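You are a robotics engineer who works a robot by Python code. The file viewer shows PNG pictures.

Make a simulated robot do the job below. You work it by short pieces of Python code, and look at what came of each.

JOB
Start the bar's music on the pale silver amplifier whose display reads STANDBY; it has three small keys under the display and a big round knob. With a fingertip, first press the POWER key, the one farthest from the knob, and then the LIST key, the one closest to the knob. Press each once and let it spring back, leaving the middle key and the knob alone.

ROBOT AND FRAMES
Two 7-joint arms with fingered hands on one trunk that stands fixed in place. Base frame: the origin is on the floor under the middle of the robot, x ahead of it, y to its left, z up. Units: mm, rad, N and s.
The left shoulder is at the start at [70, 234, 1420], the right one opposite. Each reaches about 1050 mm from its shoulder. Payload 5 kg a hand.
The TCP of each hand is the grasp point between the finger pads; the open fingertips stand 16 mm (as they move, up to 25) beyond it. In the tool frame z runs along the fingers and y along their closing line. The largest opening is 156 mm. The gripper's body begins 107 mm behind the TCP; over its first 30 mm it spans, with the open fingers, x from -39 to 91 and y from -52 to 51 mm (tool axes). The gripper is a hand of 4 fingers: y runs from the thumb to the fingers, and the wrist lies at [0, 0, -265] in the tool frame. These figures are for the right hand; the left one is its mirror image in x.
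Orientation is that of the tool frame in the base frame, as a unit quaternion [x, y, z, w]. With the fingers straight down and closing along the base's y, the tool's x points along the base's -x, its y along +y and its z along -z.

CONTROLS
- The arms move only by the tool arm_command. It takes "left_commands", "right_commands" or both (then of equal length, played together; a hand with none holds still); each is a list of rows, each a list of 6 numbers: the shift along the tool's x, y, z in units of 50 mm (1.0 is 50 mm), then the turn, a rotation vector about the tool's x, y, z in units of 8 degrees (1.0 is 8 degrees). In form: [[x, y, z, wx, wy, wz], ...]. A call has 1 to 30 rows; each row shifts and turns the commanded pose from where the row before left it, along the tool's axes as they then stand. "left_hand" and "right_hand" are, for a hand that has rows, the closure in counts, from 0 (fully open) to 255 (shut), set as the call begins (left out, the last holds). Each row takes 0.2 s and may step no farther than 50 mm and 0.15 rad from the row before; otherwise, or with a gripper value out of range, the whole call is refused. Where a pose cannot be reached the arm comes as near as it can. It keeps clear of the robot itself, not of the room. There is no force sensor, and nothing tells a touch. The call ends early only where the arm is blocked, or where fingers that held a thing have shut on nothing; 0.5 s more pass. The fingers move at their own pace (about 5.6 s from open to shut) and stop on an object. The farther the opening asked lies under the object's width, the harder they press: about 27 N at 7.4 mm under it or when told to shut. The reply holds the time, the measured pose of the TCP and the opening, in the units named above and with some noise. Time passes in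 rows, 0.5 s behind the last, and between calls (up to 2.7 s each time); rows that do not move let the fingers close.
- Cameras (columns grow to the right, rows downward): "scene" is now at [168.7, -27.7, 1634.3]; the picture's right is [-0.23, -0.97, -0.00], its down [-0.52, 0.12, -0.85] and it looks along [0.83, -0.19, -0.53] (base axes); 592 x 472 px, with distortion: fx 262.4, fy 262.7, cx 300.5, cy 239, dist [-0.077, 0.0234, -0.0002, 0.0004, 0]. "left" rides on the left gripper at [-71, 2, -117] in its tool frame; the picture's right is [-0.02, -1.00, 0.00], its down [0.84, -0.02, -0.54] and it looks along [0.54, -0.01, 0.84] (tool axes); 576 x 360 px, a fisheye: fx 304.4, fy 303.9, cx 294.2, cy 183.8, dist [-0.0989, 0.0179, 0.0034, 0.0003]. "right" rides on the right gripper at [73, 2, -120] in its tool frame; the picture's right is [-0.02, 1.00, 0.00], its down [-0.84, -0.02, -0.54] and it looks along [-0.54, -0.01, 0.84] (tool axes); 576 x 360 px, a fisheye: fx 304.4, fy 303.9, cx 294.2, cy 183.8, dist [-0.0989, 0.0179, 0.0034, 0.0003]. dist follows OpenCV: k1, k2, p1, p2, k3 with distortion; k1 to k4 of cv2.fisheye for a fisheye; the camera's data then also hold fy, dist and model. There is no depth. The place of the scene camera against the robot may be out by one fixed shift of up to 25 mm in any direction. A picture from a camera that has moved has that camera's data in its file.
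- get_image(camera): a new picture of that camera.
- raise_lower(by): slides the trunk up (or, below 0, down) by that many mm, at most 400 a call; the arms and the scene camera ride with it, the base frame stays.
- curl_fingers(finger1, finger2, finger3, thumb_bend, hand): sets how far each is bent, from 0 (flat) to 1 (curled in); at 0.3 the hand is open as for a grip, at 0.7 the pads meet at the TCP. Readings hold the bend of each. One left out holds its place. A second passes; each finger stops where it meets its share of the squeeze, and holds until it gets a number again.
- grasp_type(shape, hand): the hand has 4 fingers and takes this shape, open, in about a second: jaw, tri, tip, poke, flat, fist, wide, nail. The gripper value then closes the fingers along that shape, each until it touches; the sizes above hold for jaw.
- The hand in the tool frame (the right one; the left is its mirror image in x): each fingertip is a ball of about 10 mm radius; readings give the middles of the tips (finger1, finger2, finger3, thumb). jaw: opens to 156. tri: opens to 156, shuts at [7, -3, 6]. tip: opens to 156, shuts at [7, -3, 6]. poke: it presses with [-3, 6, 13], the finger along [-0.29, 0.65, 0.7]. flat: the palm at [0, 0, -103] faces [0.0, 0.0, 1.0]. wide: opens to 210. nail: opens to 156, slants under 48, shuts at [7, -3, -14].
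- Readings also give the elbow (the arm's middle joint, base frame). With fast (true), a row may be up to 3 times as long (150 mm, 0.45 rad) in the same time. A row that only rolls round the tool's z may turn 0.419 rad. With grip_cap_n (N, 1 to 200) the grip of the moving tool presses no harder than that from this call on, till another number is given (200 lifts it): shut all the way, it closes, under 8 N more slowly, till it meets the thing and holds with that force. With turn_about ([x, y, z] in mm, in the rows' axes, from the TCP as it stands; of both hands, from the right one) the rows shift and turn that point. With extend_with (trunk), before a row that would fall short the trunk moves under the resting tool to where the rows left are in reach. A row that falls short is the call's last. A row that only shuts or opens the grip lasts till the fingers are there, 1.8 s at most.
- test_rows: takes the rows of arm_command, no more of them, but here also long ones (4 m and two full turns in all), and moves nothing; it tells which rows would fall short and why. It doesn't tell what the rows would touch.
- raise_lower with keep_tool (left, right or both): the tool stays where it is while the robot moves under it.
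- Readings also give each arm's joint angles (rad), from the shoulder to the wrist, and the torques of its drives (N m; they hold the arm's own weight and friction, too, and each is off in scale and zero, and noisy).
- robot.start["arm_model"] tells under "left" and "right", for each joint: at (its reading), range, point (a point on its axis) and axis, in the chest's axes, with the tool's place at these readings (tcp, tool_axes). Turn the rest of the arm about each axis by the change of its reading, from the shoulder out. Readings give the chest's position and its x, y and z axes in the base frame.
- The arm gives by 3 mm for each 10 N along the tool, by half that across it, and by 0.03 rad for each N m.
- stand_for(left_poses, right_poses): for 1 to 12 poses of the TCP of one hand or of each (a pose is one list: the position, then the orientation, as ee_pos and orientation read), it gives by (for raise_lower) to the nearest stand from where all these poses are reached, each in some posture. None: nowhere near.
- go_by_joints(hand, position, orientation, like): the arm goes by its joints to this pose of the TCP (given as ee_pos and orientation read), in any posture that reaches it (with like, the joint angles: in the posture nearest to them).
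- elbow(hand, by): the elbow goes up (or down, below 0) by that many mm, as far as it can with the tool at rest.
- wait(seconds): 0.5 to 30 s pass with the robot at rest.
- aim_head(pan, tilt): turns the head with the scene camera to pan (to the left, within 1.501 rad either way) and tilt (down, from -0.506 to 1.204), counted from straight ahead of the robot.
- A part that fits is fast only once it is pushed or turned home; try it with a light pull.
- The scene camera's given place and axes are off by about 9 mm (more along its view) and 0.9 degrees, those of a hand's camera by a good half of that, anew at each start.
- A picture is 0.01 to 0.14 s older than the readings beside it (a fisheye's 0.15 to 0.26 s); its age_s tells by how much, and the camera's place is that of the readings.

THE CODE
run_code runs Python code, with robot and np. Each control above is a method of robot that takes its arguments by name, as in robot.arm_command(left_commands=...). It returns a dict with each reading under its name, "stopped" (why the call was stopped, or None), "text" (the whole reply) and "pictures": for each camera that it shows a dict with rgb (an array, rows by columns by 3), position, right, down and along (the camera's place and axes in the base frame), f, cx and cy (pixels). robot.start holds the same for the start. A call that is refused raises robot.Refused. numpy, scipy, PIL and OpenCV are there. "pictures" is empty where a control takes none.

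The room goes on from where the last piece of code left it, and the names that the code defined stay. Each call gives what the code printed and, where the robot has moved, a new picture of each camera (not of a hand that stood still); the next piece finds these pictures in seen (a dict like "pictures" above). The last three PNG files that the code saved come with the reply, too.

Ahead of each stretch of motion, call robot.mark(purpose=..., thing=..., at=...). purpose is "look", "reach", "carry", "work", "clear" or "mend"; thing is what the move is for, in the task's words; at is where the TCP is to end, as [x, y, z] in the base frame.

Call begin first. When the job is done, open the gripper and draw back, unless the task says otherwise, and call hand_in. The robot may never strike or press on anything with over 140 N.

Request:
begin()

```text
The code runs in /workdir/runs/start0.
clock: 0.0
left_ee_pos: [617.9, -10.0, 1365.6]
left_orientation: [-0.001, 1.0, 0.0, 0.0]
left_finger_gap: 155.7
left_shape: jaw
left_bend: [0.3, 0.3, 0.3, 0.3]
left_fingertips: [[-22.2, 88.1, 6.5], [22.7, 87.7, 5.9], [22.2, -87.4, 6.5], [-22.9, -88.5, 6.2]]
left_joint angles: [1.888, 0.382, -1.543, 1.253, -1.332, 1.798, -0.667]
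left_joint torques: [26.8, 2.36, 12.32, -2.45, 1.05, -0.13, 0.11]
left_elbow: [390.3, 335.3, 1524.3]
right_ee_pos: [441.1, -424.1, 1383.3]
right_orientation: [0.001, 1.0, 0.001, 0.001]
right_finger_gap: 156.0
right_shape: jaw
right_bend: [0.3, 0.3, 0.3, 0.3]
right_fingertips: [[21.5, 87.7, 6.4], [-21.8, 86.9, 6.0], [-21.7, -86.6, 6.4], [21.1, -86.8, 6.6]]
right_joint angles: [0.4, 1.929, -0.075, 1.866, -1.147, 1.789, 1.826]
right_joint torques: [10.47, 14.78, 14.66, -4.6, 1.1, -0.05, 0.1]
right_elbow: [53.4, -562.7, 1543.6]
trunk travel left (down, up): [-806.0, 134.0]
chest position: [-0.5, -0.1, 1419.8]
chest axes: [[1.0, 0.0, -0.0001], [0.0, 1.0, 0.0002], [0.0001, -0.0002, 1.0]]
head pan, tilt: [-0.227, 0.56]
at 0 s; pictures: scene, right, left
```

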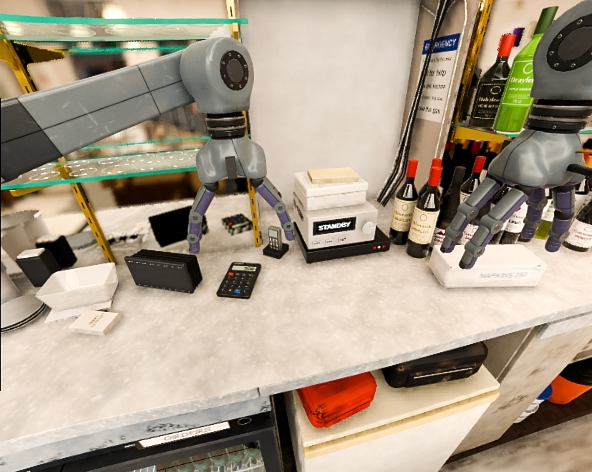

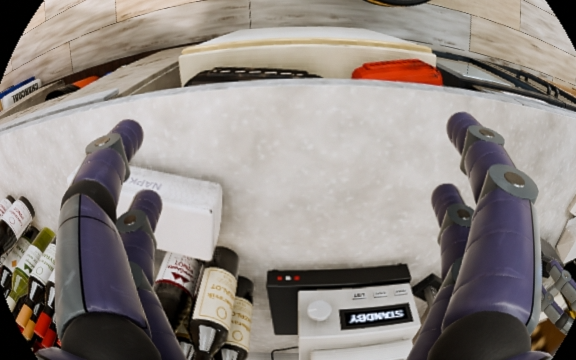

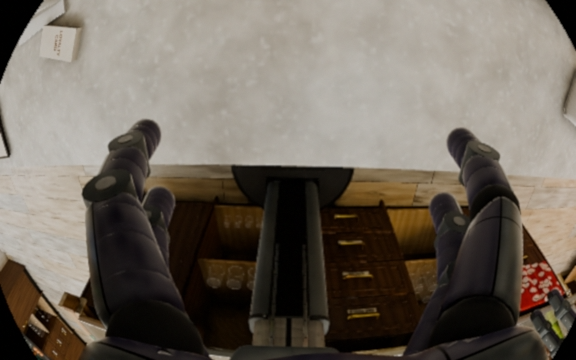

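```python
import cv2, json
from PIL import Image
S=robot.start
print(S.keys())
for k,p in S['pictures'].items():
    print(k,{a:b for a,b in p.items() if a!='rgb'})
print(S['arm_model'])
def crop(p,box,s,name):
    im=Image.fromarray(np.asarray(p['rgb']).astype(np.uint8)).crop(box)
    im=im.resize((im.width*s,im.height*s),Image.BICUBIC); im.save(name)
crop(S['pictures']['scene'],(280,155,400,275),8,'a.png')
crop(S['pictures']['right'],(260,250,440,360),6,'b.png')
```

```text
dict_keys(['stopped', 'text', 'clock', 'left_ee_pos', 'left_orientation', 'left_finger_gap', 'left_shape', 'left_bend', 'left_fingertips', 'left_joint angles', 'left_joint torques', 'left_elbow', 'right_ee_pos', 'right_orientation', 'right_finger_gap', 'right_shape', 'right_bend', 'right_fingertips', 'right_joint angles', 'right_joint torques', 'right_elbow', 'trunk travel left (down, up)', 'chest position', 'chest axes', 'head pan, tilt', 'pictures', 'arm_model'])
scene {'position': array([ 168.7,  -27.7, 1634.3]), 'right': array([-2.251e-01, -9.743e-01, -1.000e-04]), 'down': array([-0.5179,  0.1198, -0.847 ]), 'along': array([ 0.8253, -0.1906, -0.5316]), 'f': 262.4, 'cx': 300.5, 'cy': 239.0, 'fy': 262.7, 'dist': array([-0.077 ,  0.0234, -0.0002,  0.0004,  0.    ]), 'model': 'radial', 'age_s': 0.051}
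right {'position': array([ 367.8, -422.4, 1503.2]), 'right': array([ 2.350e-02,  9.997e-01, -8.000e-04]), 'down': array([ 0.8384, -0.0192,  0.5448]), 'along': array([ 0.5447, -0.0134, -0.8386]), 'f': 304.4, 'cx': 294.2, 'cy': 183.8, 'fy': 303.9, 'dist': array([-0.0989,  0.0179,  0.0034,  0.0003]), 'model': 'fisheye', 'age_s': 0.212}
left {'position': array([ 688.3,   -7.2, 1481.5]), 'right': array([ 0.0256, -0.9997,  0.001 ]), 'down': array([-0.8386, -0.0208,  0.5443]), 'along': array([-0.5441, -0.0147, -0.8389]), 'f': 304.4, 'cx': 294.2, 'cy': 183.8, 'fy': 303.9, 'dist': array([-0.0989,  0.0179,  0.0034,  0.0003]), 'model': 'fisheye', 'age_s': 0.175}
{'left': {'at': [1.88862, 0.38223, -1.54357, 1.25297, -1.33116, 1.79821, -0.66724], 'range': [[-1.15192, 2.96706], [-0.40143, 2.56563], [-2.56563, 2.56563], [0.03491, 2.51327], [-2.86234, 2.86234], [-2.00713, 2.00713], [-3.00197, 3.00197]], 'point': [[69.8, 157.3, 0.1], [69.8, 233.9, 0.0], [162.7, 273.2, 30.6], [390.8, 334.5, 106.6], [496.4, 252.3, 144.8], [616.7, -9.5, 209.8], [616.7, -9.5, 154.8]], 'axis': [[0.0, -1.0, 0.0002], [-0.3127, 0.0002, 0.9499], [-0.8813, -0.373, -0.29], [0.3222, -0.0254, -0.9463], [-0.6037, 0.7645, -0.2261], [0.7848, 0.6197, -0.0003], [-0.0002, 0.0007, 1.0]], 'slides': [False, False, False, False, False, False, False], 'tcp': [616.7, -9.6, -54.8], 'tool_axes': [[-1.0, -0.0012, -0.0002], [-0.0012, 1.0, -0.0007], [0.0002, -0.0007, -1.0]]}, 'right': {'at': [0.40003, 1.92807, -0.0754, 1.86558, -1.14651, 1.78809, 1.82614], 'range': [[-1.15192, 2.96706], [-0.40143, 2.56563], [-2.56563, 2.56563], [0.03491, 2.51327], [-2.86234, 2.86234], [-2.00713, 2.00713], [-3.00197, 3.00197]], 'point': [[69.8, -156.7, 0.1], [69.8, -233.3, 0.1], [55.4, -332.1, 34.1], [53.0, -563.4, 124.0], [185.5, -559.6, 166.4], [439.8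, -423.0, 228.4], [439.8, -423.0, 173.4]], 'axis': [[0.0, -1.0, 0.0002], [-0.921, -0.0001, -0.3896], [-0.1362, -0.9368, 0.3222], [-0.2946, 0.3488, 0.8897], [0.9446, 0.2471, 0.2159], [-0.253, 0.9675, -0.0004], [0.0004, -0.0003, -1.0]], 'slides': [False, False, False, False, False, False, False], 'tcp': [439.9, -423.1, -36.2], 'tool_axes': [[-1.0, -0.0004, -0.0004], [-0.0003, 1.0, -0.0003], [0.0004, -0.0003, -1.0]]}}
at 0 s; pictures: a.png, b.png
```

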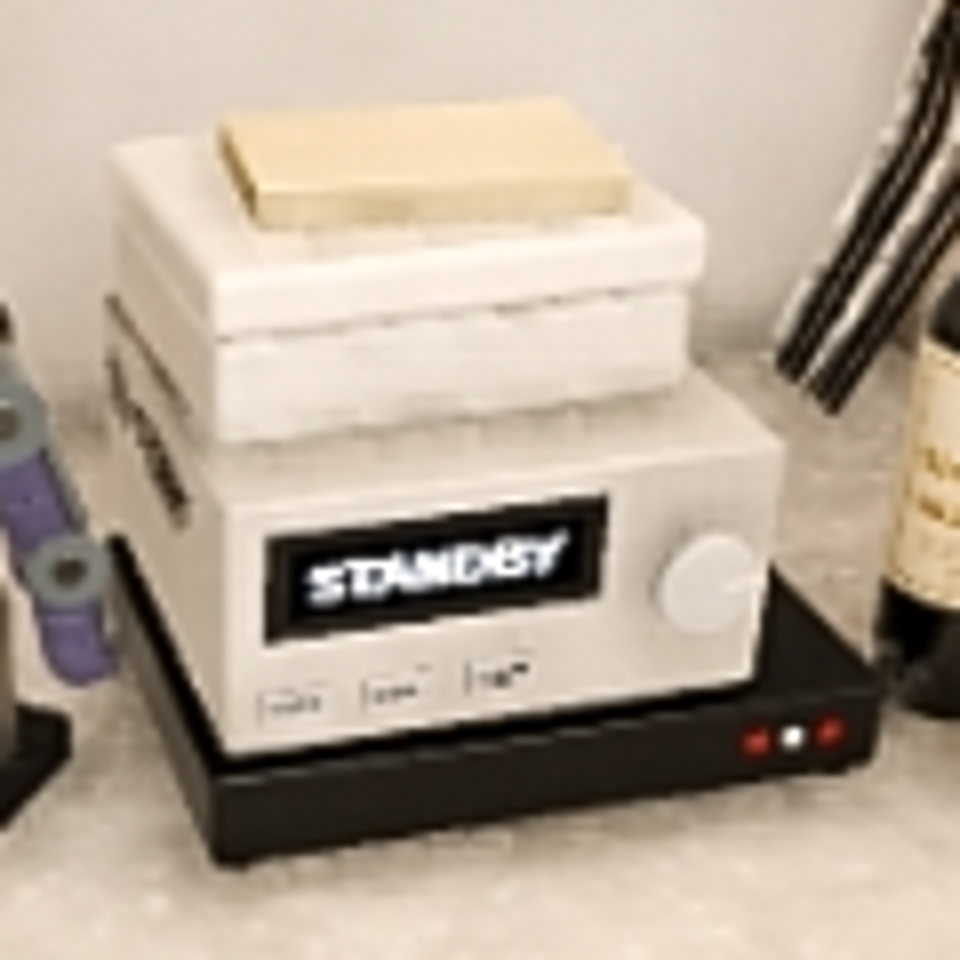

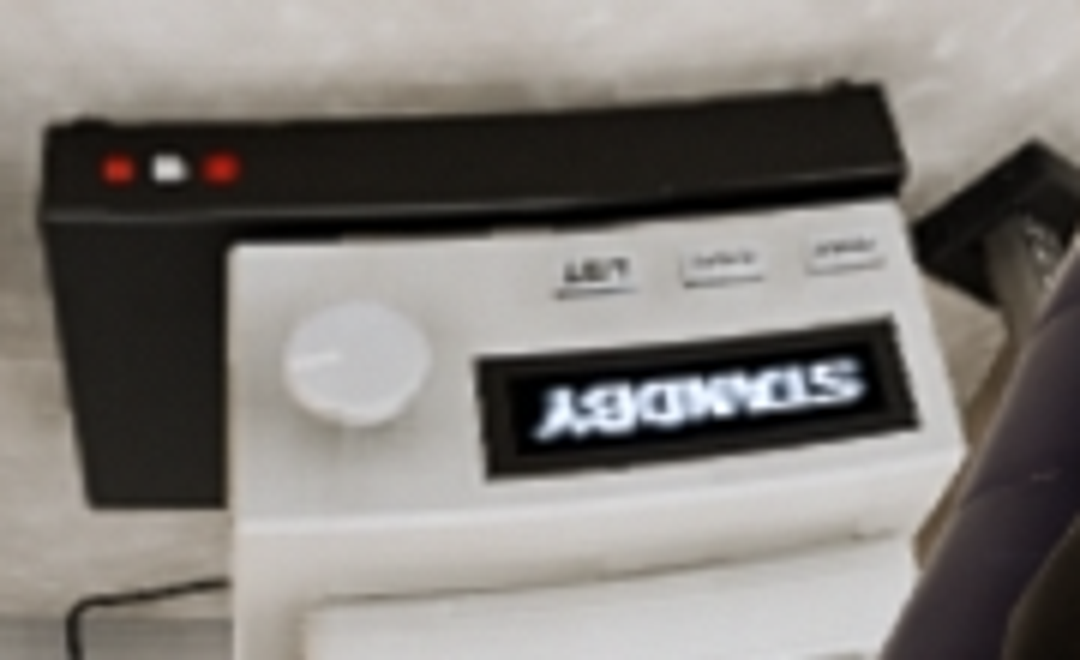

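```python
from scipy.spatial.transform import Rotation as Rot
np.set_printoptions(precision=3,suppress=True,linewidth=150)
def KM(p): return np.array([[p['f'],0,p['cx']],[0,p['fy'],p['cy']],[0,0,1.]])
def RM(p): return np.array([p['right'],p['down'],p['along']]).T
def ray(p,uv):
    a=np.array(uv,float).reshape(1,1,2)
    n=(cv2.fisheye.undistortPoints(a,KM(p),np.array(p['dist'])) if p['model']=='fisheye' else cv2.undistortPoints(a,KM(p),np.array(p['dist']))).ravel()
    d=RM(p)@np.array([n[0],n[1],1]); return np.array(p['position']),d/np.linalg.norm(d)
def proj(p,X):
    c=(np.atleast_2d(X)-p['position'])@RM(p)
    c=c.reshape(-1,1,3).astype(float)
    if p['model']=='fisheye': return cv2.fisheye.projectPoints(c,np.zeros(3),np.zeros(3),KM(p),np.array(p['dist']))[0].reshape(-1,2)
    return cv2.projectPoints(c,np.zeros(3),np.zeros(3),KM(p),np.array(p['dist']))[0].reshape(-1,2)
def tri(rs):
    A=sum(np.eye(3)-np.outer(d,d) for o,d in rs); b=sum((np.eye(3)-np.outer(d,d))@o for o,d in rs)
    X=np.linalg.solve(A,b); return X,[round(float(np.linalg.norm(np.cross(X-o,d))),1) for o,d in rs]
ps,pr=S['pictures']['scene'],S['pictures']['right']
fs=lambda x,y:(280+x/8-.5,155+y/8-.5); fr=lambda x,y:(260+x/6-.5,250+y/6-.5)
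F={'dTL':((265,537),(919,428)),'dTR':((609,493),(487,480)),'dBR':((600,598),(474,357)),'dBL':((265,644),(893,318)),
'pow':((295,706),(845,248)),'mid':((395,691),(722,261)),'list':((503,677),(596,272)),'knob':((712,585),(352,366)),
'red1':((757,742),(221,168)),'wh':((793,736),(169,168)),'red2':((830,732),(118,169)),
'aBL':((225,755),(895,198)),'aBR':((752,680),(230,245)),'aTR':((783,440),(236,530)),'aTL':((222,505),(965,455)),'bBL':((218,862),(880,85)),'bBR':((872,760),(48,128))}
P0={}
for k,(a,b) in F.items():
    P0[k],e=tri([ray(ps,fs(*a)),ray(pr,fr(*b))]); print(k,P0[k],e)
crop(ps,(0,0,592,472),2,'a.png'); crop(pr,(0,0,576,360),2,'b.png')
```

```text
dTL [ 834.878 -219.383 1255.367] [5.1, 5.1]
dTR [ 828.24  -354.818 1260.352] [6.4, 6.4]
dBR [ 825.106 -355.109 1216.525] [5.5, 5.5]
dBL [ 831.288 -219.517 1212.226] [3.7, 3.7]
pow [ 826.613 -231.235 1184.908] [3.8, 3.8]
mid [ 827.642 -272.779 1184.514] [4.5, 4.5]
list [ 821.031 -315.292 1189.023] [4.5, 4.5]
knob [ 806.351 -392.48  1228.808] [4.9, 4.9]
red1 [ 812.709 -428.698 1146.474] [4.3, 4.3]
wh [ 811.881 -444.751 1147.248] [4.6, 4.6]
red2 [ 809.949 -460.47  1148.607] [4.2, 4.2]
aBL [ 834.245 -205.324 1160.885] [3.7, 3.7]
aBR [ 820.996 -426.288 1171.754] [4.6, 4.6]
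aTR [ 827.804 -425.816 1274.872] [7.1, 7.1]
aTL [ 840.835 -204.125 1266.48 ] [6.1, 6.1]
bBL [ 826.504 -201.132 1114.85 ] [3.1, 3.1]
bBR [ 809.363 -483.153 1131.622] [3.9, 3.9]
at 0 s; pictures: a.png, b.png
```

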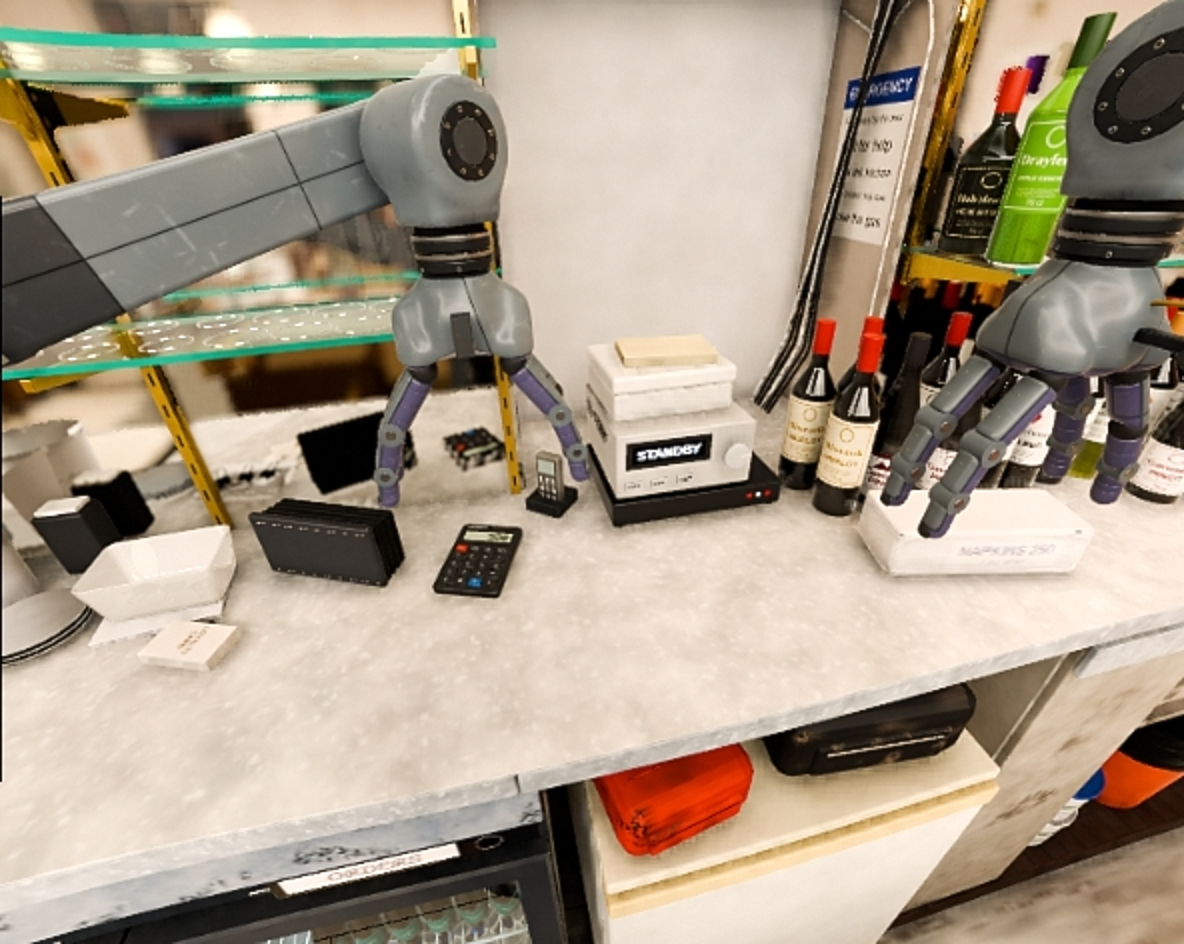

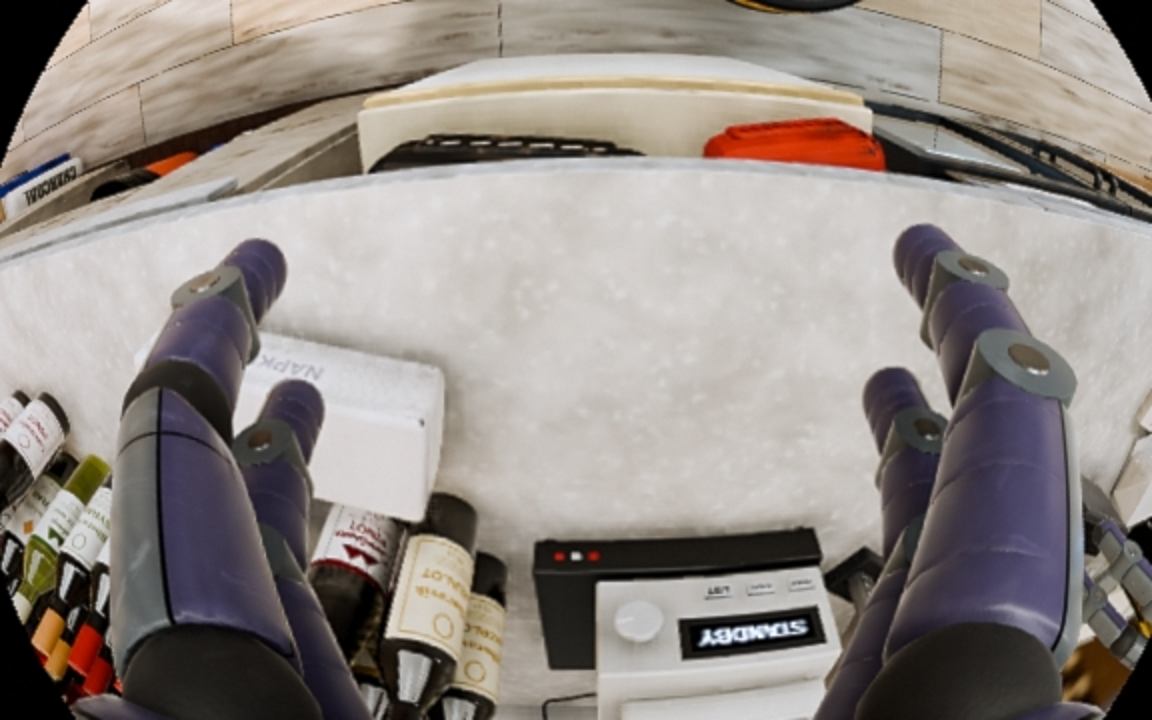

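```python
def snap(cam='right',n=5):
    rs=[robot.get_image(camera=cam) for _ in range(n)]
    ps_=[r['pictures'][cam] for r in rs]
    p=dict(ps_[-1])
    p['rgb']=np.mean([q['rgb'] for q in ps_],0)
    for k in ('position','right','down','along'): p[k]=np.mean([q[k] for q in ps_],0)
    p['pos_sd']=np.std([q['position'] for q in ps_],0)
    p['rs']=[{k:v for k,v in r.items() if k!='pictures'} for r in rs]
    return p
V0=snap(); print(V0['position'],V0['pos_sd'],V0['rs'][-1])
SC0=snap('scene')
R0=Rot.from_quat(S['right_orientation'])
ftool=np.array([-0.29,0.65,0.7]); ftool/=np.linalg.norm(ftool)
def ori(yaw,pitch,roll):
    # pitch: tool z under the horizontal; roll about tool z
    return Rot.from_euler('z',yaw,degrees=True)*Rot.from_euler('y',-(90-pitch),degrees=True)*Rot.from_quat([0,1,0,0])*Rot.from_euler('z',roll,degrees=True)
for a in [(0,45,0),(0,45,45),(0,45,60),(0,50,65),(10,50,80),(15,45,90),(0,55,60)]:
    R=ori(*a); print(a,'finger',R.apply(ftool),'cam',R.apply([73,2,-120]),'look',R.apply([-.54,0,.84]),'wrist',R.apply([0,0,-265]),'turn',np.degrees((R0.inv()*R).magnitude()))
    print(robot.stand_for(right_poses=[[815,-231,1186]+list(R.as_quat()),[815,-315,1186]+list(R.as_quat())])['text'])
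crop(V0,(260,250,440,360),6,'b.png')
```

```text
[ 367.8 -422.4 1503.2] [0. 0. 0.] {'stopped': None, 'text': 'taken', 'taken': ''}
(0, 45, 0) finger [ 0.701  0.651 -0.29 ] cam [-136.472    2.      33.234] look [ 0.976  0.    -0.212] wrist [-187.383    0.     187.383] turn 44.885685910534036
by: 0.0
(0, 45, 45) finger [ 0.967  0.255 -0.025] cam [-120.353   53.033   49.353] look [ 0.864 -0.382 -0.324] wrist [-187.383    0.     187.383] turn 62.611726350984455
by: 0.0
(0, 45, 60) finger [0.997 0.074 0.006] cam [-109.437   64.22    60.268] look [ 0.785 -0.468 -0.403] wrist [-187.383   -0.     187.383] turn 73.53201131166186
by: 0.0
(0, 50, 65) finger [ 0.997  0.012 -0.079] cam [-99.379  67.006  73.26 ] look [ 0.715 -0.489 -0.497] wrist [-170.339    0.     203.002] turn 74.9715135604973
by: 0.0
(10, 50, 80) finger [ 0.996 -0.    -0.093] cam [-96.584  56.322  85.043] look [ 0.695 -0.417 -0.583] wrist [-167.751  -29.579  203.002] turn 79.15335409194606
by: 0.0
(15, 45, 90) finger [ 0.999 -0.033 -0.035] cam [-99.489  48.917  86.267] look [ 0.713 -0.368 -0.594] wrist [-180.998  -48.498  187.383] turn 85.54417113446804
by: 0.0
(0, 55, 60) finger [ 0.983  0.074 -0.168] cam [-97.309  64.22   78.356] look [ 0.703 -0.468 -0.533] wrist [-151.998    0.     217.075] turn 68.45117007155334
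by: 0.0
at 0 s; pictures: scene, b.png
```

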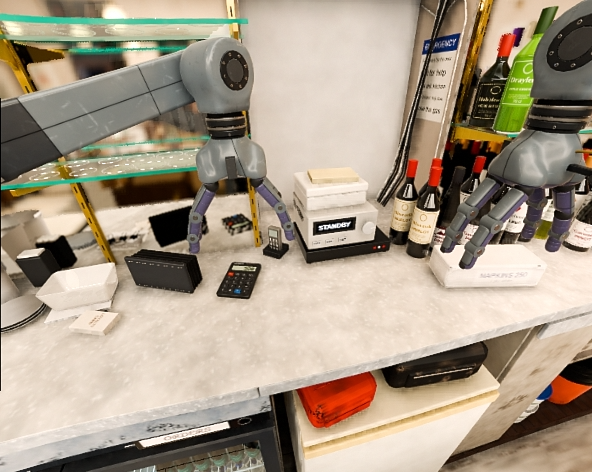

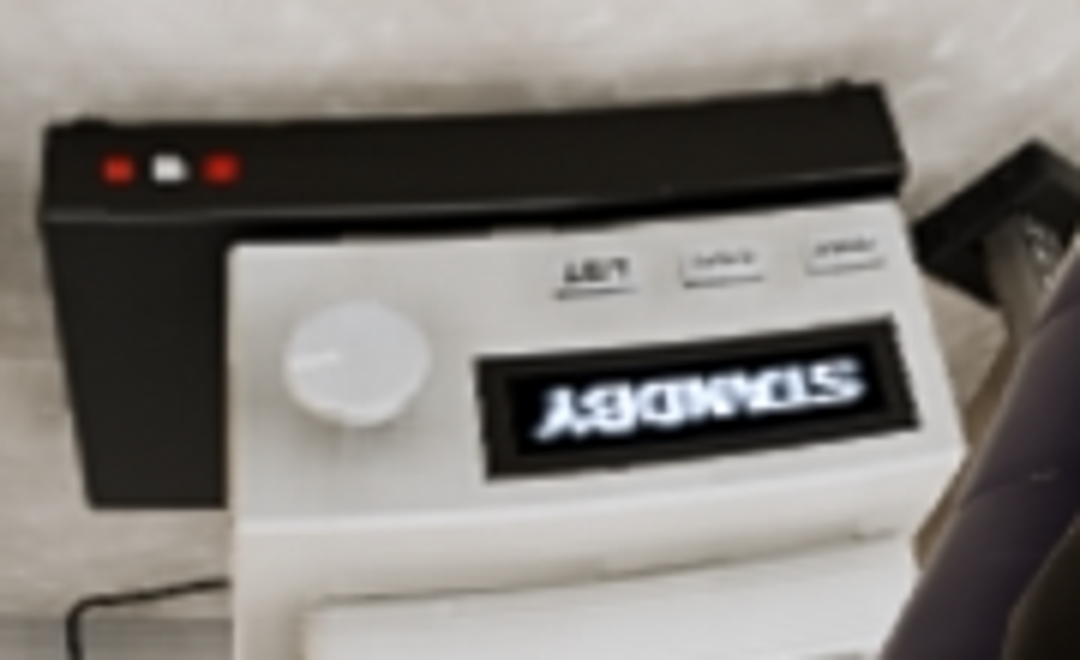

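```python
robot.mark(purpose='reach',thing='POWER key',at=[790,-231,1190])
r=robot.grasp_type(shape='poke',hand='right'); print(r['text'])
V0p=snap(); RD0=r
crop(V0p,(0,0,576,360),2,'b.png')
```

```text
clock: 1.6
left_ee_pos: [617.9, -10.0, 1365.6]
left_orientation: [-0.001, 1.0, 0.0, 0.0]
left_finger_gap: 155.7
left_shape: jaw
left_bend: [0.3, 0.3, 0.3, 0.3]
left_fingertips: [[-22.2, 88.1, 6.5], [22.7, 87.7, 5.9], [22.2, -87.4, 6.5], [-22.9, -88.5, 6.2]]
left_joint angles: [1.888, 0.382, -1.543, 1.253, -1.332, 1.798, -0.667]
left_joint torques: [26.76, 2.41, 12.38, -2.43, 1.06, -0.16, 0.09]
left_elbow: [390.3, 335.3, 1524.3]
right_ee_pos: [441.1, -424.1, 1383.4]
right_orientation: [0.001, 1.0, 0.001, 0.001]
right_finger_gap: 0.1
right_shape: poke
right_bend: [0.78, 0.81, 0.81, 0.31]
right_fingertips: [[21.6, 14.2, -34.2], [-21.5, 11.7, -37.3], [-21.9, -11.4, -37.1], [0.7, 0.5, 5.3]]
right_joint angles: [0.4, 1.929, -0.075, 1.866, -1.147, 1.789, 1.826]
right_joint torques: [10.93, 14.4, 14.62, -4.68, 1.06, -0.09, 0.14]
right_elbow: [53.4, -562.7, 1543.6]
trunk travel left (down, up): [-806.0, 134.0]
chest position: [-0.5, 0.0, 1419.8]
chest axes: [[1.0, 0.0, -0.0001], [0.0, 1.0, 0.0002], [0.0001, -0.0002, 1.0]]
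head pan, tilt: [-0.227, 0.56]
at 2 s; pictures: scene, right, b.png
```

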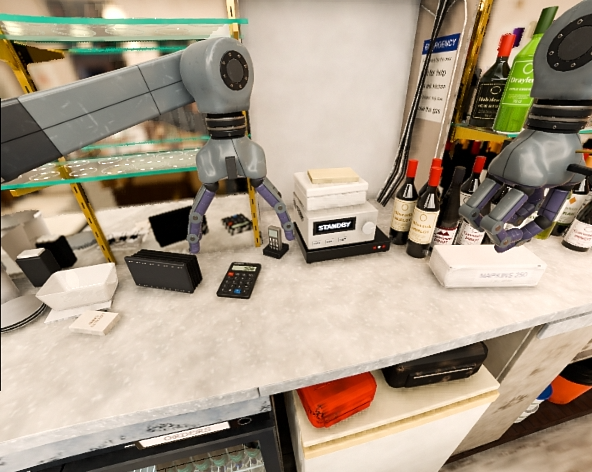

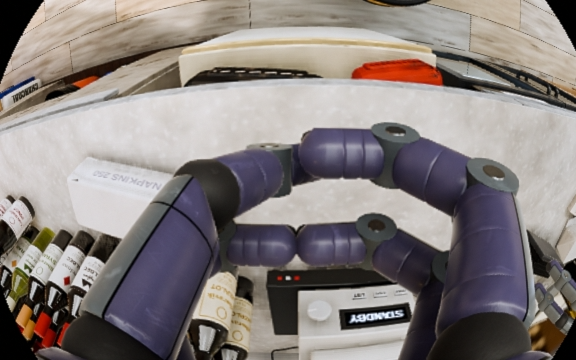

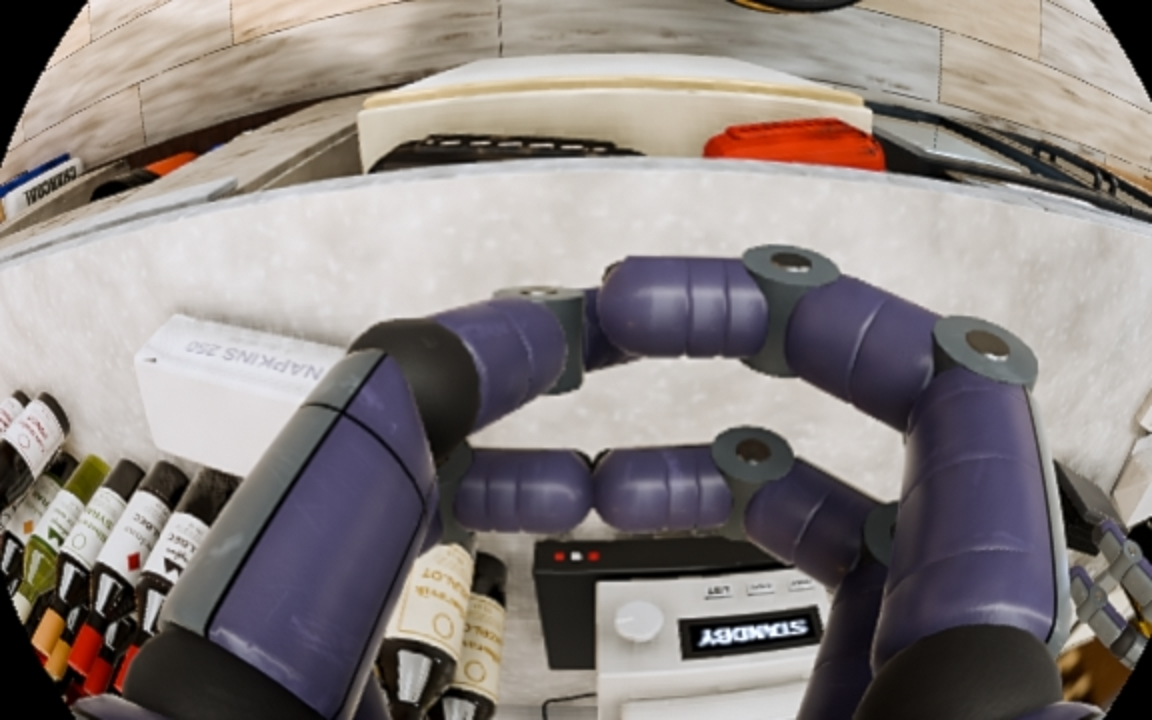

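```python
T0=np.array(S['right_ee_pos'])
def toolpt(p,uv,x,R=R0,T=T0):
    o,d=ray(p,uv); o=R.inv().apply(o-T); d=R.inv().apply(d); return o+d*(x-o[0])/d[0]
for uv,x in [((790,262),33),((988,343),34),((752,448),-11),((538,291),18)]:
    print(toolpt(V0p,(uv[0]/2-.5,uv[1]/2-.5),x))
print('cam in tool',R0.inv().apply(V0['position']-T0), R0.inv().as_matrix()@RM(V0))
def overlay(p,pts,rad,box,s,name):
    im=np.clip(np.asarray(p['rgb']),0,255).astype(np.uint8)[box[1]:box[3],box[0]:box[2]]
    im=cv2.resize(im,None,fx=s,fy=s,interpolation=cv2.INTER_CUBIC)
    for X in pts:
        d=X-p['position']; d=d/np.linalg.norm(d); a=np.cross(d,[0.1,0.2,1]); a/=np.linalg.norm(a); b=np.cross(d,a)
        C=[X+rad*(a*np.cos(t)+b*np.sin(t)) for t in np.linspace(0,6.283,40)]
        uv=(proj(p,np.array(C+[X]))+.5-box[:2])*s-.5
        for q in uv: cv2.circle(im,(int(round(q[0])),int(round(q[1]))),1,(0,255,0),-1)
    Image.fromarray(im).save(name)
tipsj=np.array([[22,87.5,6.3],[-22,87.2,6.2],[-22,-87,6.3],[21.5,-87,6.4]])
overlay(V0,T0+R0.apply(np.array(S['right_fingertips'])),10,(90,90,510,250),4,'a.png')
overlay(V0p,T0+R0.apply(np.array(RD0['right_fingertips'])),10,(200,100,440,290),5,'b.png')
overlay(seen['scene'],T0+R0.apply(np.array(RD0['right_fingertips'])),10,(440,120,592,270),6,'c.png')
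```

```text
[ 33.     36.394 -24.316]
[ 34.     62.424 -54.342]
[-11.     34.955 -22.986]
[ 18.    -10.544  -4.507]
cam in tool [  73.064    1.794 -120.043] [[-0.021 -0.84  -0.543]
 [ 1.    -0.016 -0.014]
 [ 0.003 -0.543  0.84 ]]
at 2 s; pictures: a.png, b.png, c.png
```

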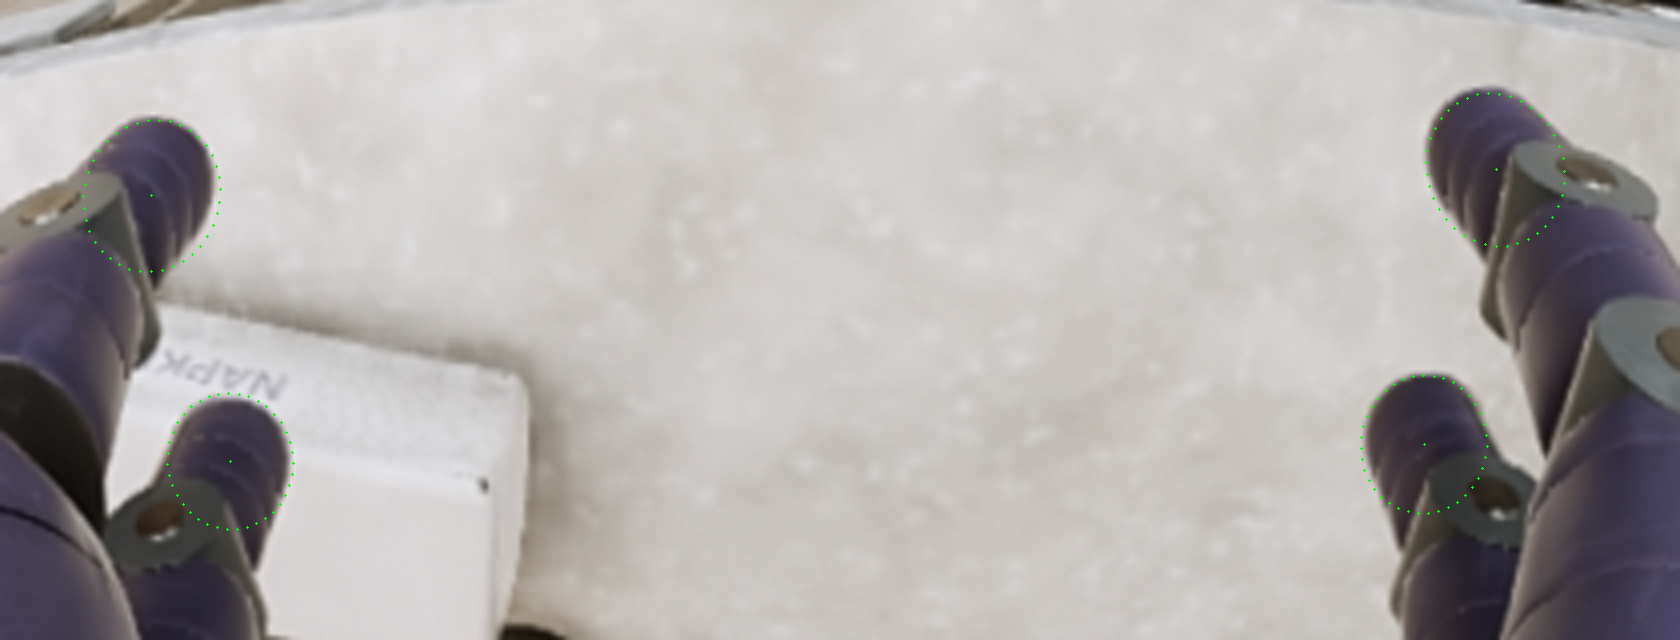

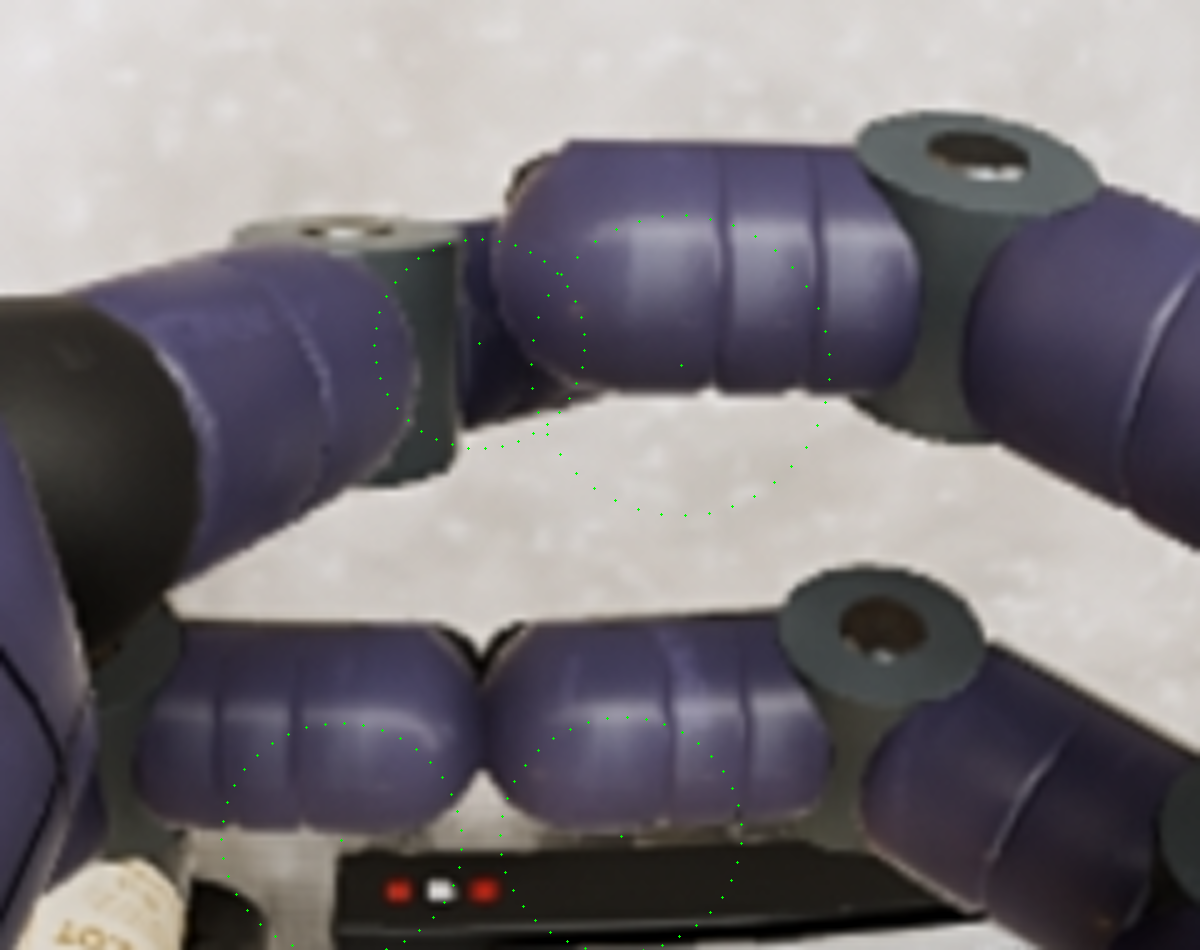

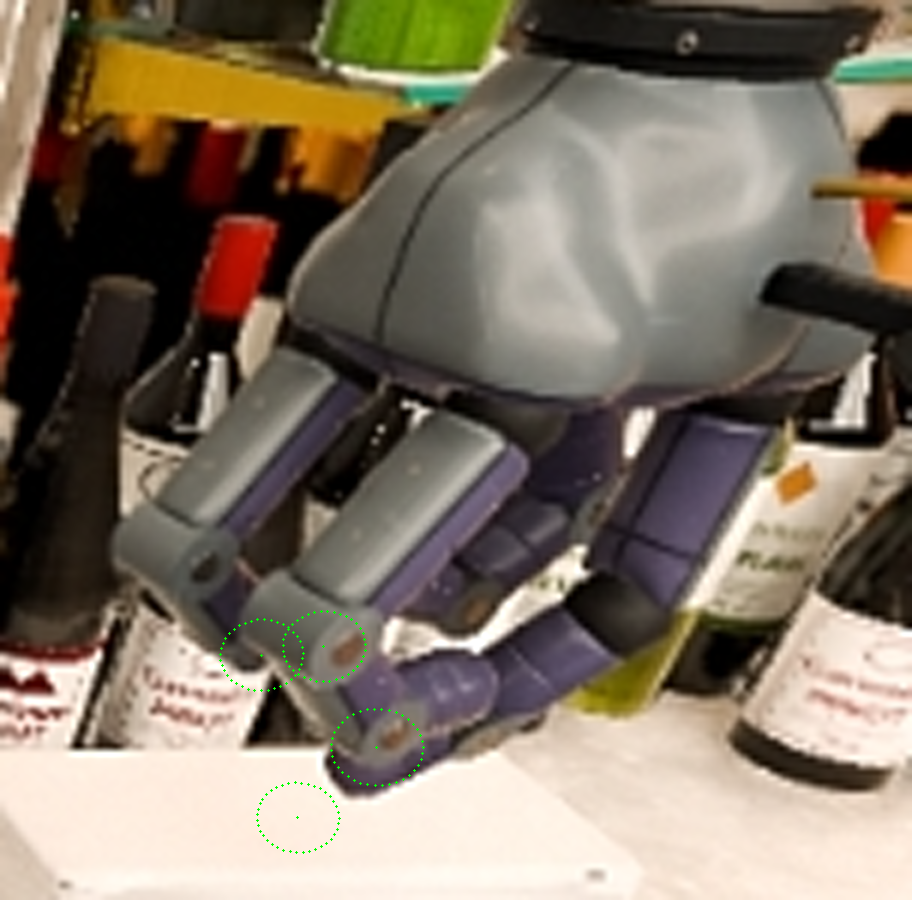

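```python
V0q=snap(n=2); SCq=snap('scene',2)
print(V0q['age_s'],np.abs(V0q['rgb']-V0p['rgb']).mean())
overlay(V0q,T0+R0.apply(np.array(RD0['right_fingertips'])),10,(200,100,440,290),5,'b.png')
overlay(SCq,T0+R0.apply(np.array(RD0['right_fingertips'])),10,(440,120,592,270),6,'c.png')
```

```text
0.216 6.882117251800412
at 2 s; pictures: b.png, c.png
```

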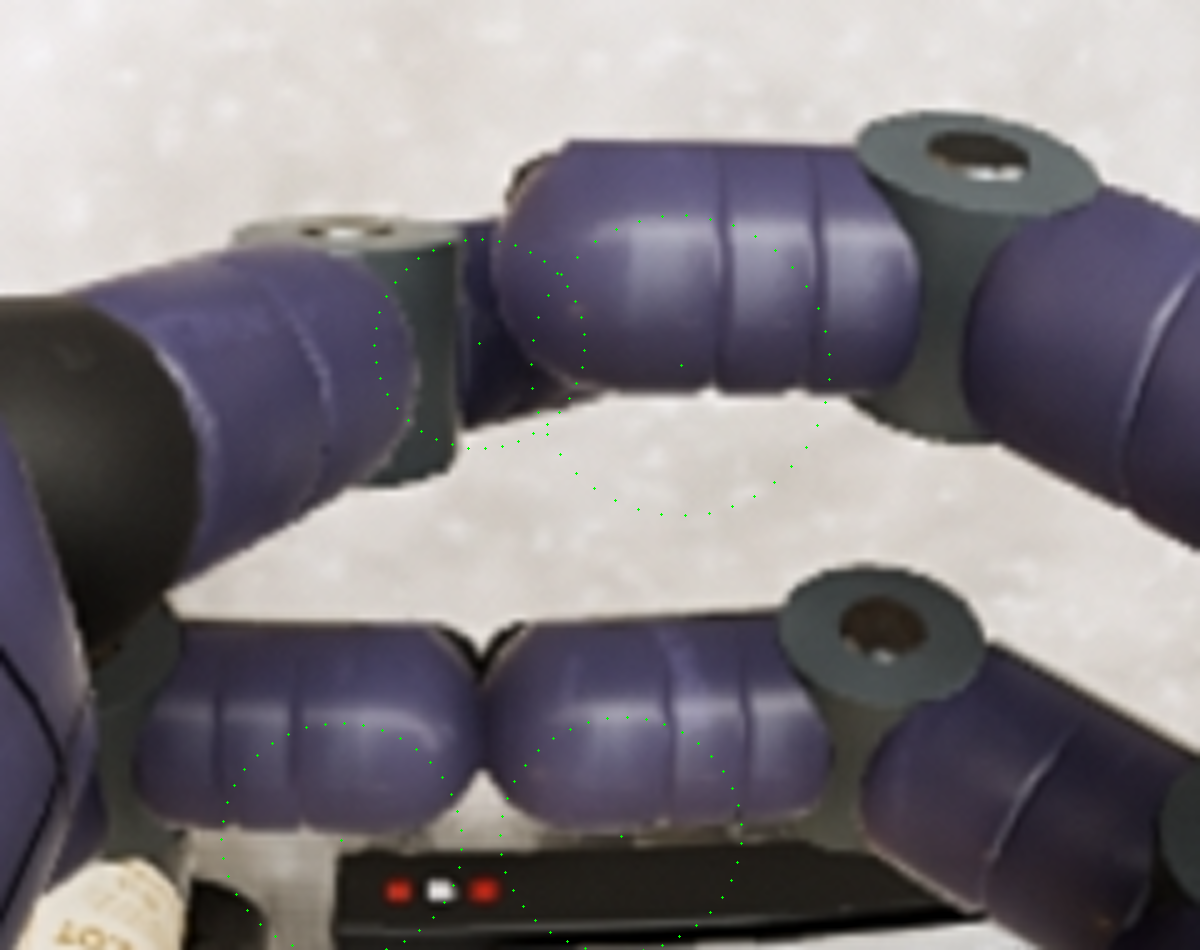

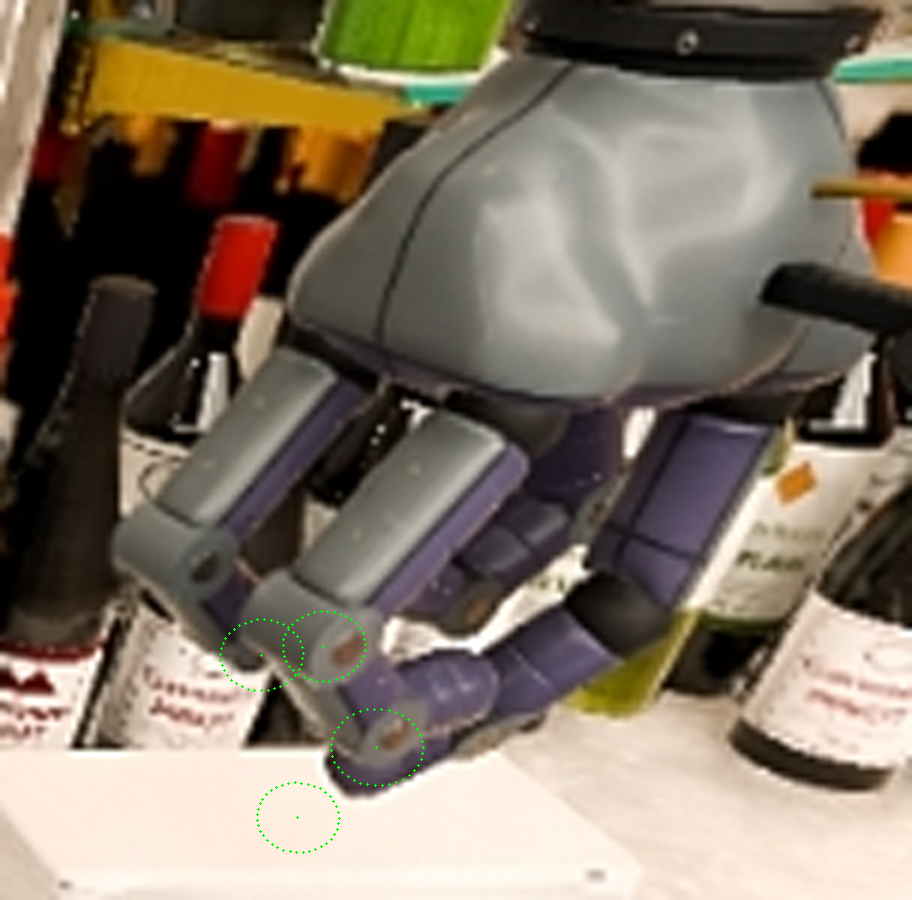

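```python
def chain(pts,rad):
    out=[]
    for (a,b),r_ in zip(zip(pts[:-1],pts[1:]),rad):
        for t in np.linspace(0,1,8): out.append(list(np.array(a)*(1-t)+np.array(b)*t)+[r_])
    return out
H=[]
for sx,sy in [(1,1),(-1,1),(-1,-1)]:
    H+=chain([(22*sx,11*sy,-24),(22*sx,36*sy,-24),(22*sx,65*sy,-54),(22*sx,40*sy,-105)],[12,13,15])
H+=chain([(10,-20,-15),(20,-45,-38),(22,-45,-105)],[11,15])
for x in (-39,39):
    for y in (-54,54): H+= [[x,y,-107,3],[x,y,-165,3]]
H+=[[91,y,z,3] for y in (-20,20) for z in (-107,-137)]+[[0,0,-265,60]]
H=np.array(H); tipT=np.array([0.4,0,5.5])
for yaw in (0,-10):
  for pitch in (20,25,30,35):
    for roll in (0,30,45,60,90):
        R=ori(yaw,pitch,roll); W=R.apply(H[:,:3]-tipT); rad=H[:,3]   # relative to the tip's middle; panel at x=+10
        panel=(10-W[:,0]-rad).min()
        dr=np.maximum(np.hypot(W[:,1]+77,W[:,2]-40)-23,0); dx=np.maximum((10-22)-W[:,0],0)
        knob=(np.hypot(dr,dx)-rad).min()
        cnt=(W[:,2]-rad+68).min()
        print(yaw,pitch,roll,'panel %.0f knob %.0f counter %.0f'%(panel,knob,cnt),'finger',R.apply(ftool),'turn %.0f'%np.degrees((R0.inv()*R).magnitude()))
```

```text
0 20 0 panel 17 knob 6 counter 18 finger [0.758 0.651 0.033] turn 70
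0 20 30 panel 12 knob 14 counter 20 finger [0.856 0.419 0.303] turn 75
0 20 45 panel 11 knob 22 counter 25 finger [0.887 0.255 0.386] turn 81
0 20 60 panel 10 knob 27 counter 22 finger [0.901 0.074 0.427] turn 89
0 20 90 panel 12 knob 19 counter 12 finger [ 0.882 -0.29   0.372] turn 109
0 25 0 panel 14 knob 3 counter 30 finger [ 0.758  0.651 -0.033] turn 65
0 25 30 panel 8 knob 12 counter 32 finger [0.879 0.419 0.227] turn 71
0 25 45 panel 6 knob 21 counter 30 finger [0.917 0.255 0.307] turn 77
0 25 60 panel 6 knob 26 counter 27 finger [0.935 0.074 0.346] turn 86
0 25 90 panel 9 knob 19 counter 19 finger [ 0.911 -0.29   0.294] turn 107
0 30 0 panel 11 knob 1 counter 43 finger [ 0.752  0.651 -0.099] turn 60
0 30 30 panel 4 knob 10 counter 41 finger [0.896 0.419 0.149] turn 66
0 30 45 panel 2 knob 19 counter 35 finger [0.94  0.255 0.226] turn 74
0 30 60 panel 1 knob 25 counter 33 finger [0.962 0.074 0.264] turn 83
0 30 90 panel 5 knob 19 counter 26 finger [ 0.933 -0.29   0.213] turn 104
0 35 0 panel 8 knob -2 counter 54 finger [ 0.741  0.651 -0.164] turn 55
0 35 30 panel -0 knob 8 counter 46 finger [0.905 0.419 0.071] turn 62
0 35 45 panel -3 knob 17 counter 41 finger [0.956 0.255 0.143] turn 70
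0 35 60 panel -3 knob 23 counter 38 finger [0.981 0.074 0.179] turn 79
0 35 90 panel 1 knob 19 counter 34 finger [ 0.948 -0.29   0.131] turn 102
-10 20 0 panel 11 knob 14 counter 18 finger [0.86  0.51  0.033] turn 71
-10 20 30 panel 8 knob 21 counter 20 finger [0.916 0.264 0.303] turn 79
-10 20 45 panel 9 knob 29 counter 25 finger [0.917 0.097 0.386] turn 87
-10 20 60 panel 10 knob 33 counter 22 finger [ 0.901 -0.084  0.427] turn 96
-10 20 90 panel 8 knob 22 counter 12 finger [ 0.818 -0.439  0.372] turn 116
-10 25 0 panel 8 knob 11 counter 30 finger [ 0.86   0.51  -0.033] turn 66
-10 25 30 panel 4 knob 19 counter 32 finger [0.939 0.26  0.227] turn 75
-10 25 45 panel 4 knob 28 counter 30 finger [0.947 0.092 0.307] turn 83
-10 25 60 panel 6 knob 32 counter 27 finger [ 0.934 -0.09   0.346] turn 92
-10 25 90 panel 5 knob 21 counter 19 finger [ 0.846 -0.444  0.294] turn 114
-10 30 0 panel 5 knob 9 counter 43 finger [ 0.854  0.511 -0.099] turn 61
-10 30 30 panel 0 knob 18 counter 41 finger [0.955 0.257 0.149] turn 71
-10 30 45 panel 0 knob 26 counter 35 finger [0.97  0.088 0.226] turn 79
-10 30 60 panel 2 knob 30 counter 33 finger [ 0.96  -0.094  0.264] turn 89
-10 30 90 panel 1 knob 21 counter 26 finger [ 0.868 -0.448  0.213] turn 112
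-10 35 0 panel 2 knob 6 counter 54 finger [ 0.843  0.513 -0.164] turn 56
-10 35 30 panel -4 knob 16 counter 46 finger [0.964 0.255 0.071] turn 67
-10 35 45 panel -4 knob 24 counter 41 finger [0.986 0.085 0.143] turn 76
-10 35 60 panel -3 knob 28 counter 38 finger [ 0.979 -0.098  0.179] turn 87
-10 35 90 panel -3 knob 20 counter 34 finger [ 0.883 -0.451  0.131] turn 110
at 2 s; pictures: none, as the robot has not moved
```

```python
cmdT=T0.copy(); cmdR=R0
def mkrows(Ta,Ra,Tb,Rb,n,ease=True):
    t=np.linspace(0,1,n+1); s=(0.5*t+0.5*(3*t**2-2*t**3)) if ease else t
    rv=(Ra.inv()*Rb).as_rotvec()
    return posrows([(Ta+(Tb-Ta)*u,Ra*Rot.from_rotvec(rv*u)) for u in s])
def posrows(P):
    rows=[]
    for (Ta,Ra),(Tb,Rb) in zip(P[:-1],P[1:]):
        rows.append([float(v) for v in list(Ra.inv().apply(Tb-Ta)/50)+list(np.degrees((Ra.inv()*Rb).as_rotvec())/8)])
    return rows
LOG=[]
def show(r):
    print('stopped',r['stopped'],'clock',r['clock'])
    for k in ('right_ee_pos','right_orientation','right_bend','right_fingertips','right_joint angles','right_joint torques','right_elbow','chest position'): print(' ',k,r[k])
def go(Tb,Rb,n,ease=True):
    global cmdT,cmdR
    Tb=np.array(Tb,float)
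    r=robot.arm_command(right_commands=mkrows(cmdT,cmdR,Tb,Rb,n,ease)); cmdT,cmdR=Tb,Rb
    LOG.append((Tb,Rb,r)); show(r); return r
RP=ori(0,22,30); T1=np.array([700,-278,1235.])
t=robot.test_rows(right_commands=mkrows(cmdT,cmdR,T1,RP,12)+mkrows(T1,RP,np.array([785,-231,1188.]),RP,4)+mkrows(np.array([785,-231,1188.]),RP,np.array([815,-315,1188.]),RP,4)); print(t['text'])
```

```text
every row is in reach
right fingertips at the last pose, as now bent (base frame): [[777.0, -291.0, 1189.0], [789.0, -314.0, 1224.0], [784.0, -335.0, 1213.0], [818.0, -313.0, 1185.0]]
at 2 s; pictures: scene
```

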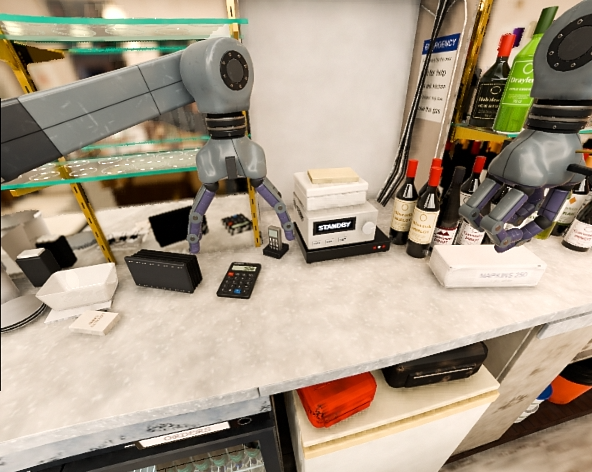

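```python
robot.mark(purpose='reach',thing='POWER key',at=T1.tolist())
RD1=go(T1,RP,12)
V1=snap(n=3)
def pose(r): return np.array(r['right_ee_pos']),Rot.from_quat(r['right_orientation'])
T,R=pose(RD1)
overlay(V1,T+R.apply(np.array(RD1['right_fingertips'])),10,(0,0,576,360),3,'b.png')
```

```text
stopped None clock 4.7
  right_ee_pos [698.6, -276.8, 1234.9]
  right_orientation [0.213, 0.803, 0.143, 0.538]
  right_bend [0.8, 0.8, 0.8, 0.3]
  right_fingertips [[22.0, 14.7, -39.3], [-22.2, 13.9, -39.5], [-21.9, -14.0, -40.4], [-0.2, -0.3, 6.2]]
  right_joint angles [0.271, 1.216, -0.265, 2.201, -2.684, 0.909, 3.004]
  right_joint torques [15.05, 11.4, 15.36, 3.87, -0.17, -0.83, 0.2]
  right_elbow [134.0, -559.9, 1301.8]
  chest position [-0.6, 0.1, 1419.4]
at 5 s; pictures: scene, right, b.png
```

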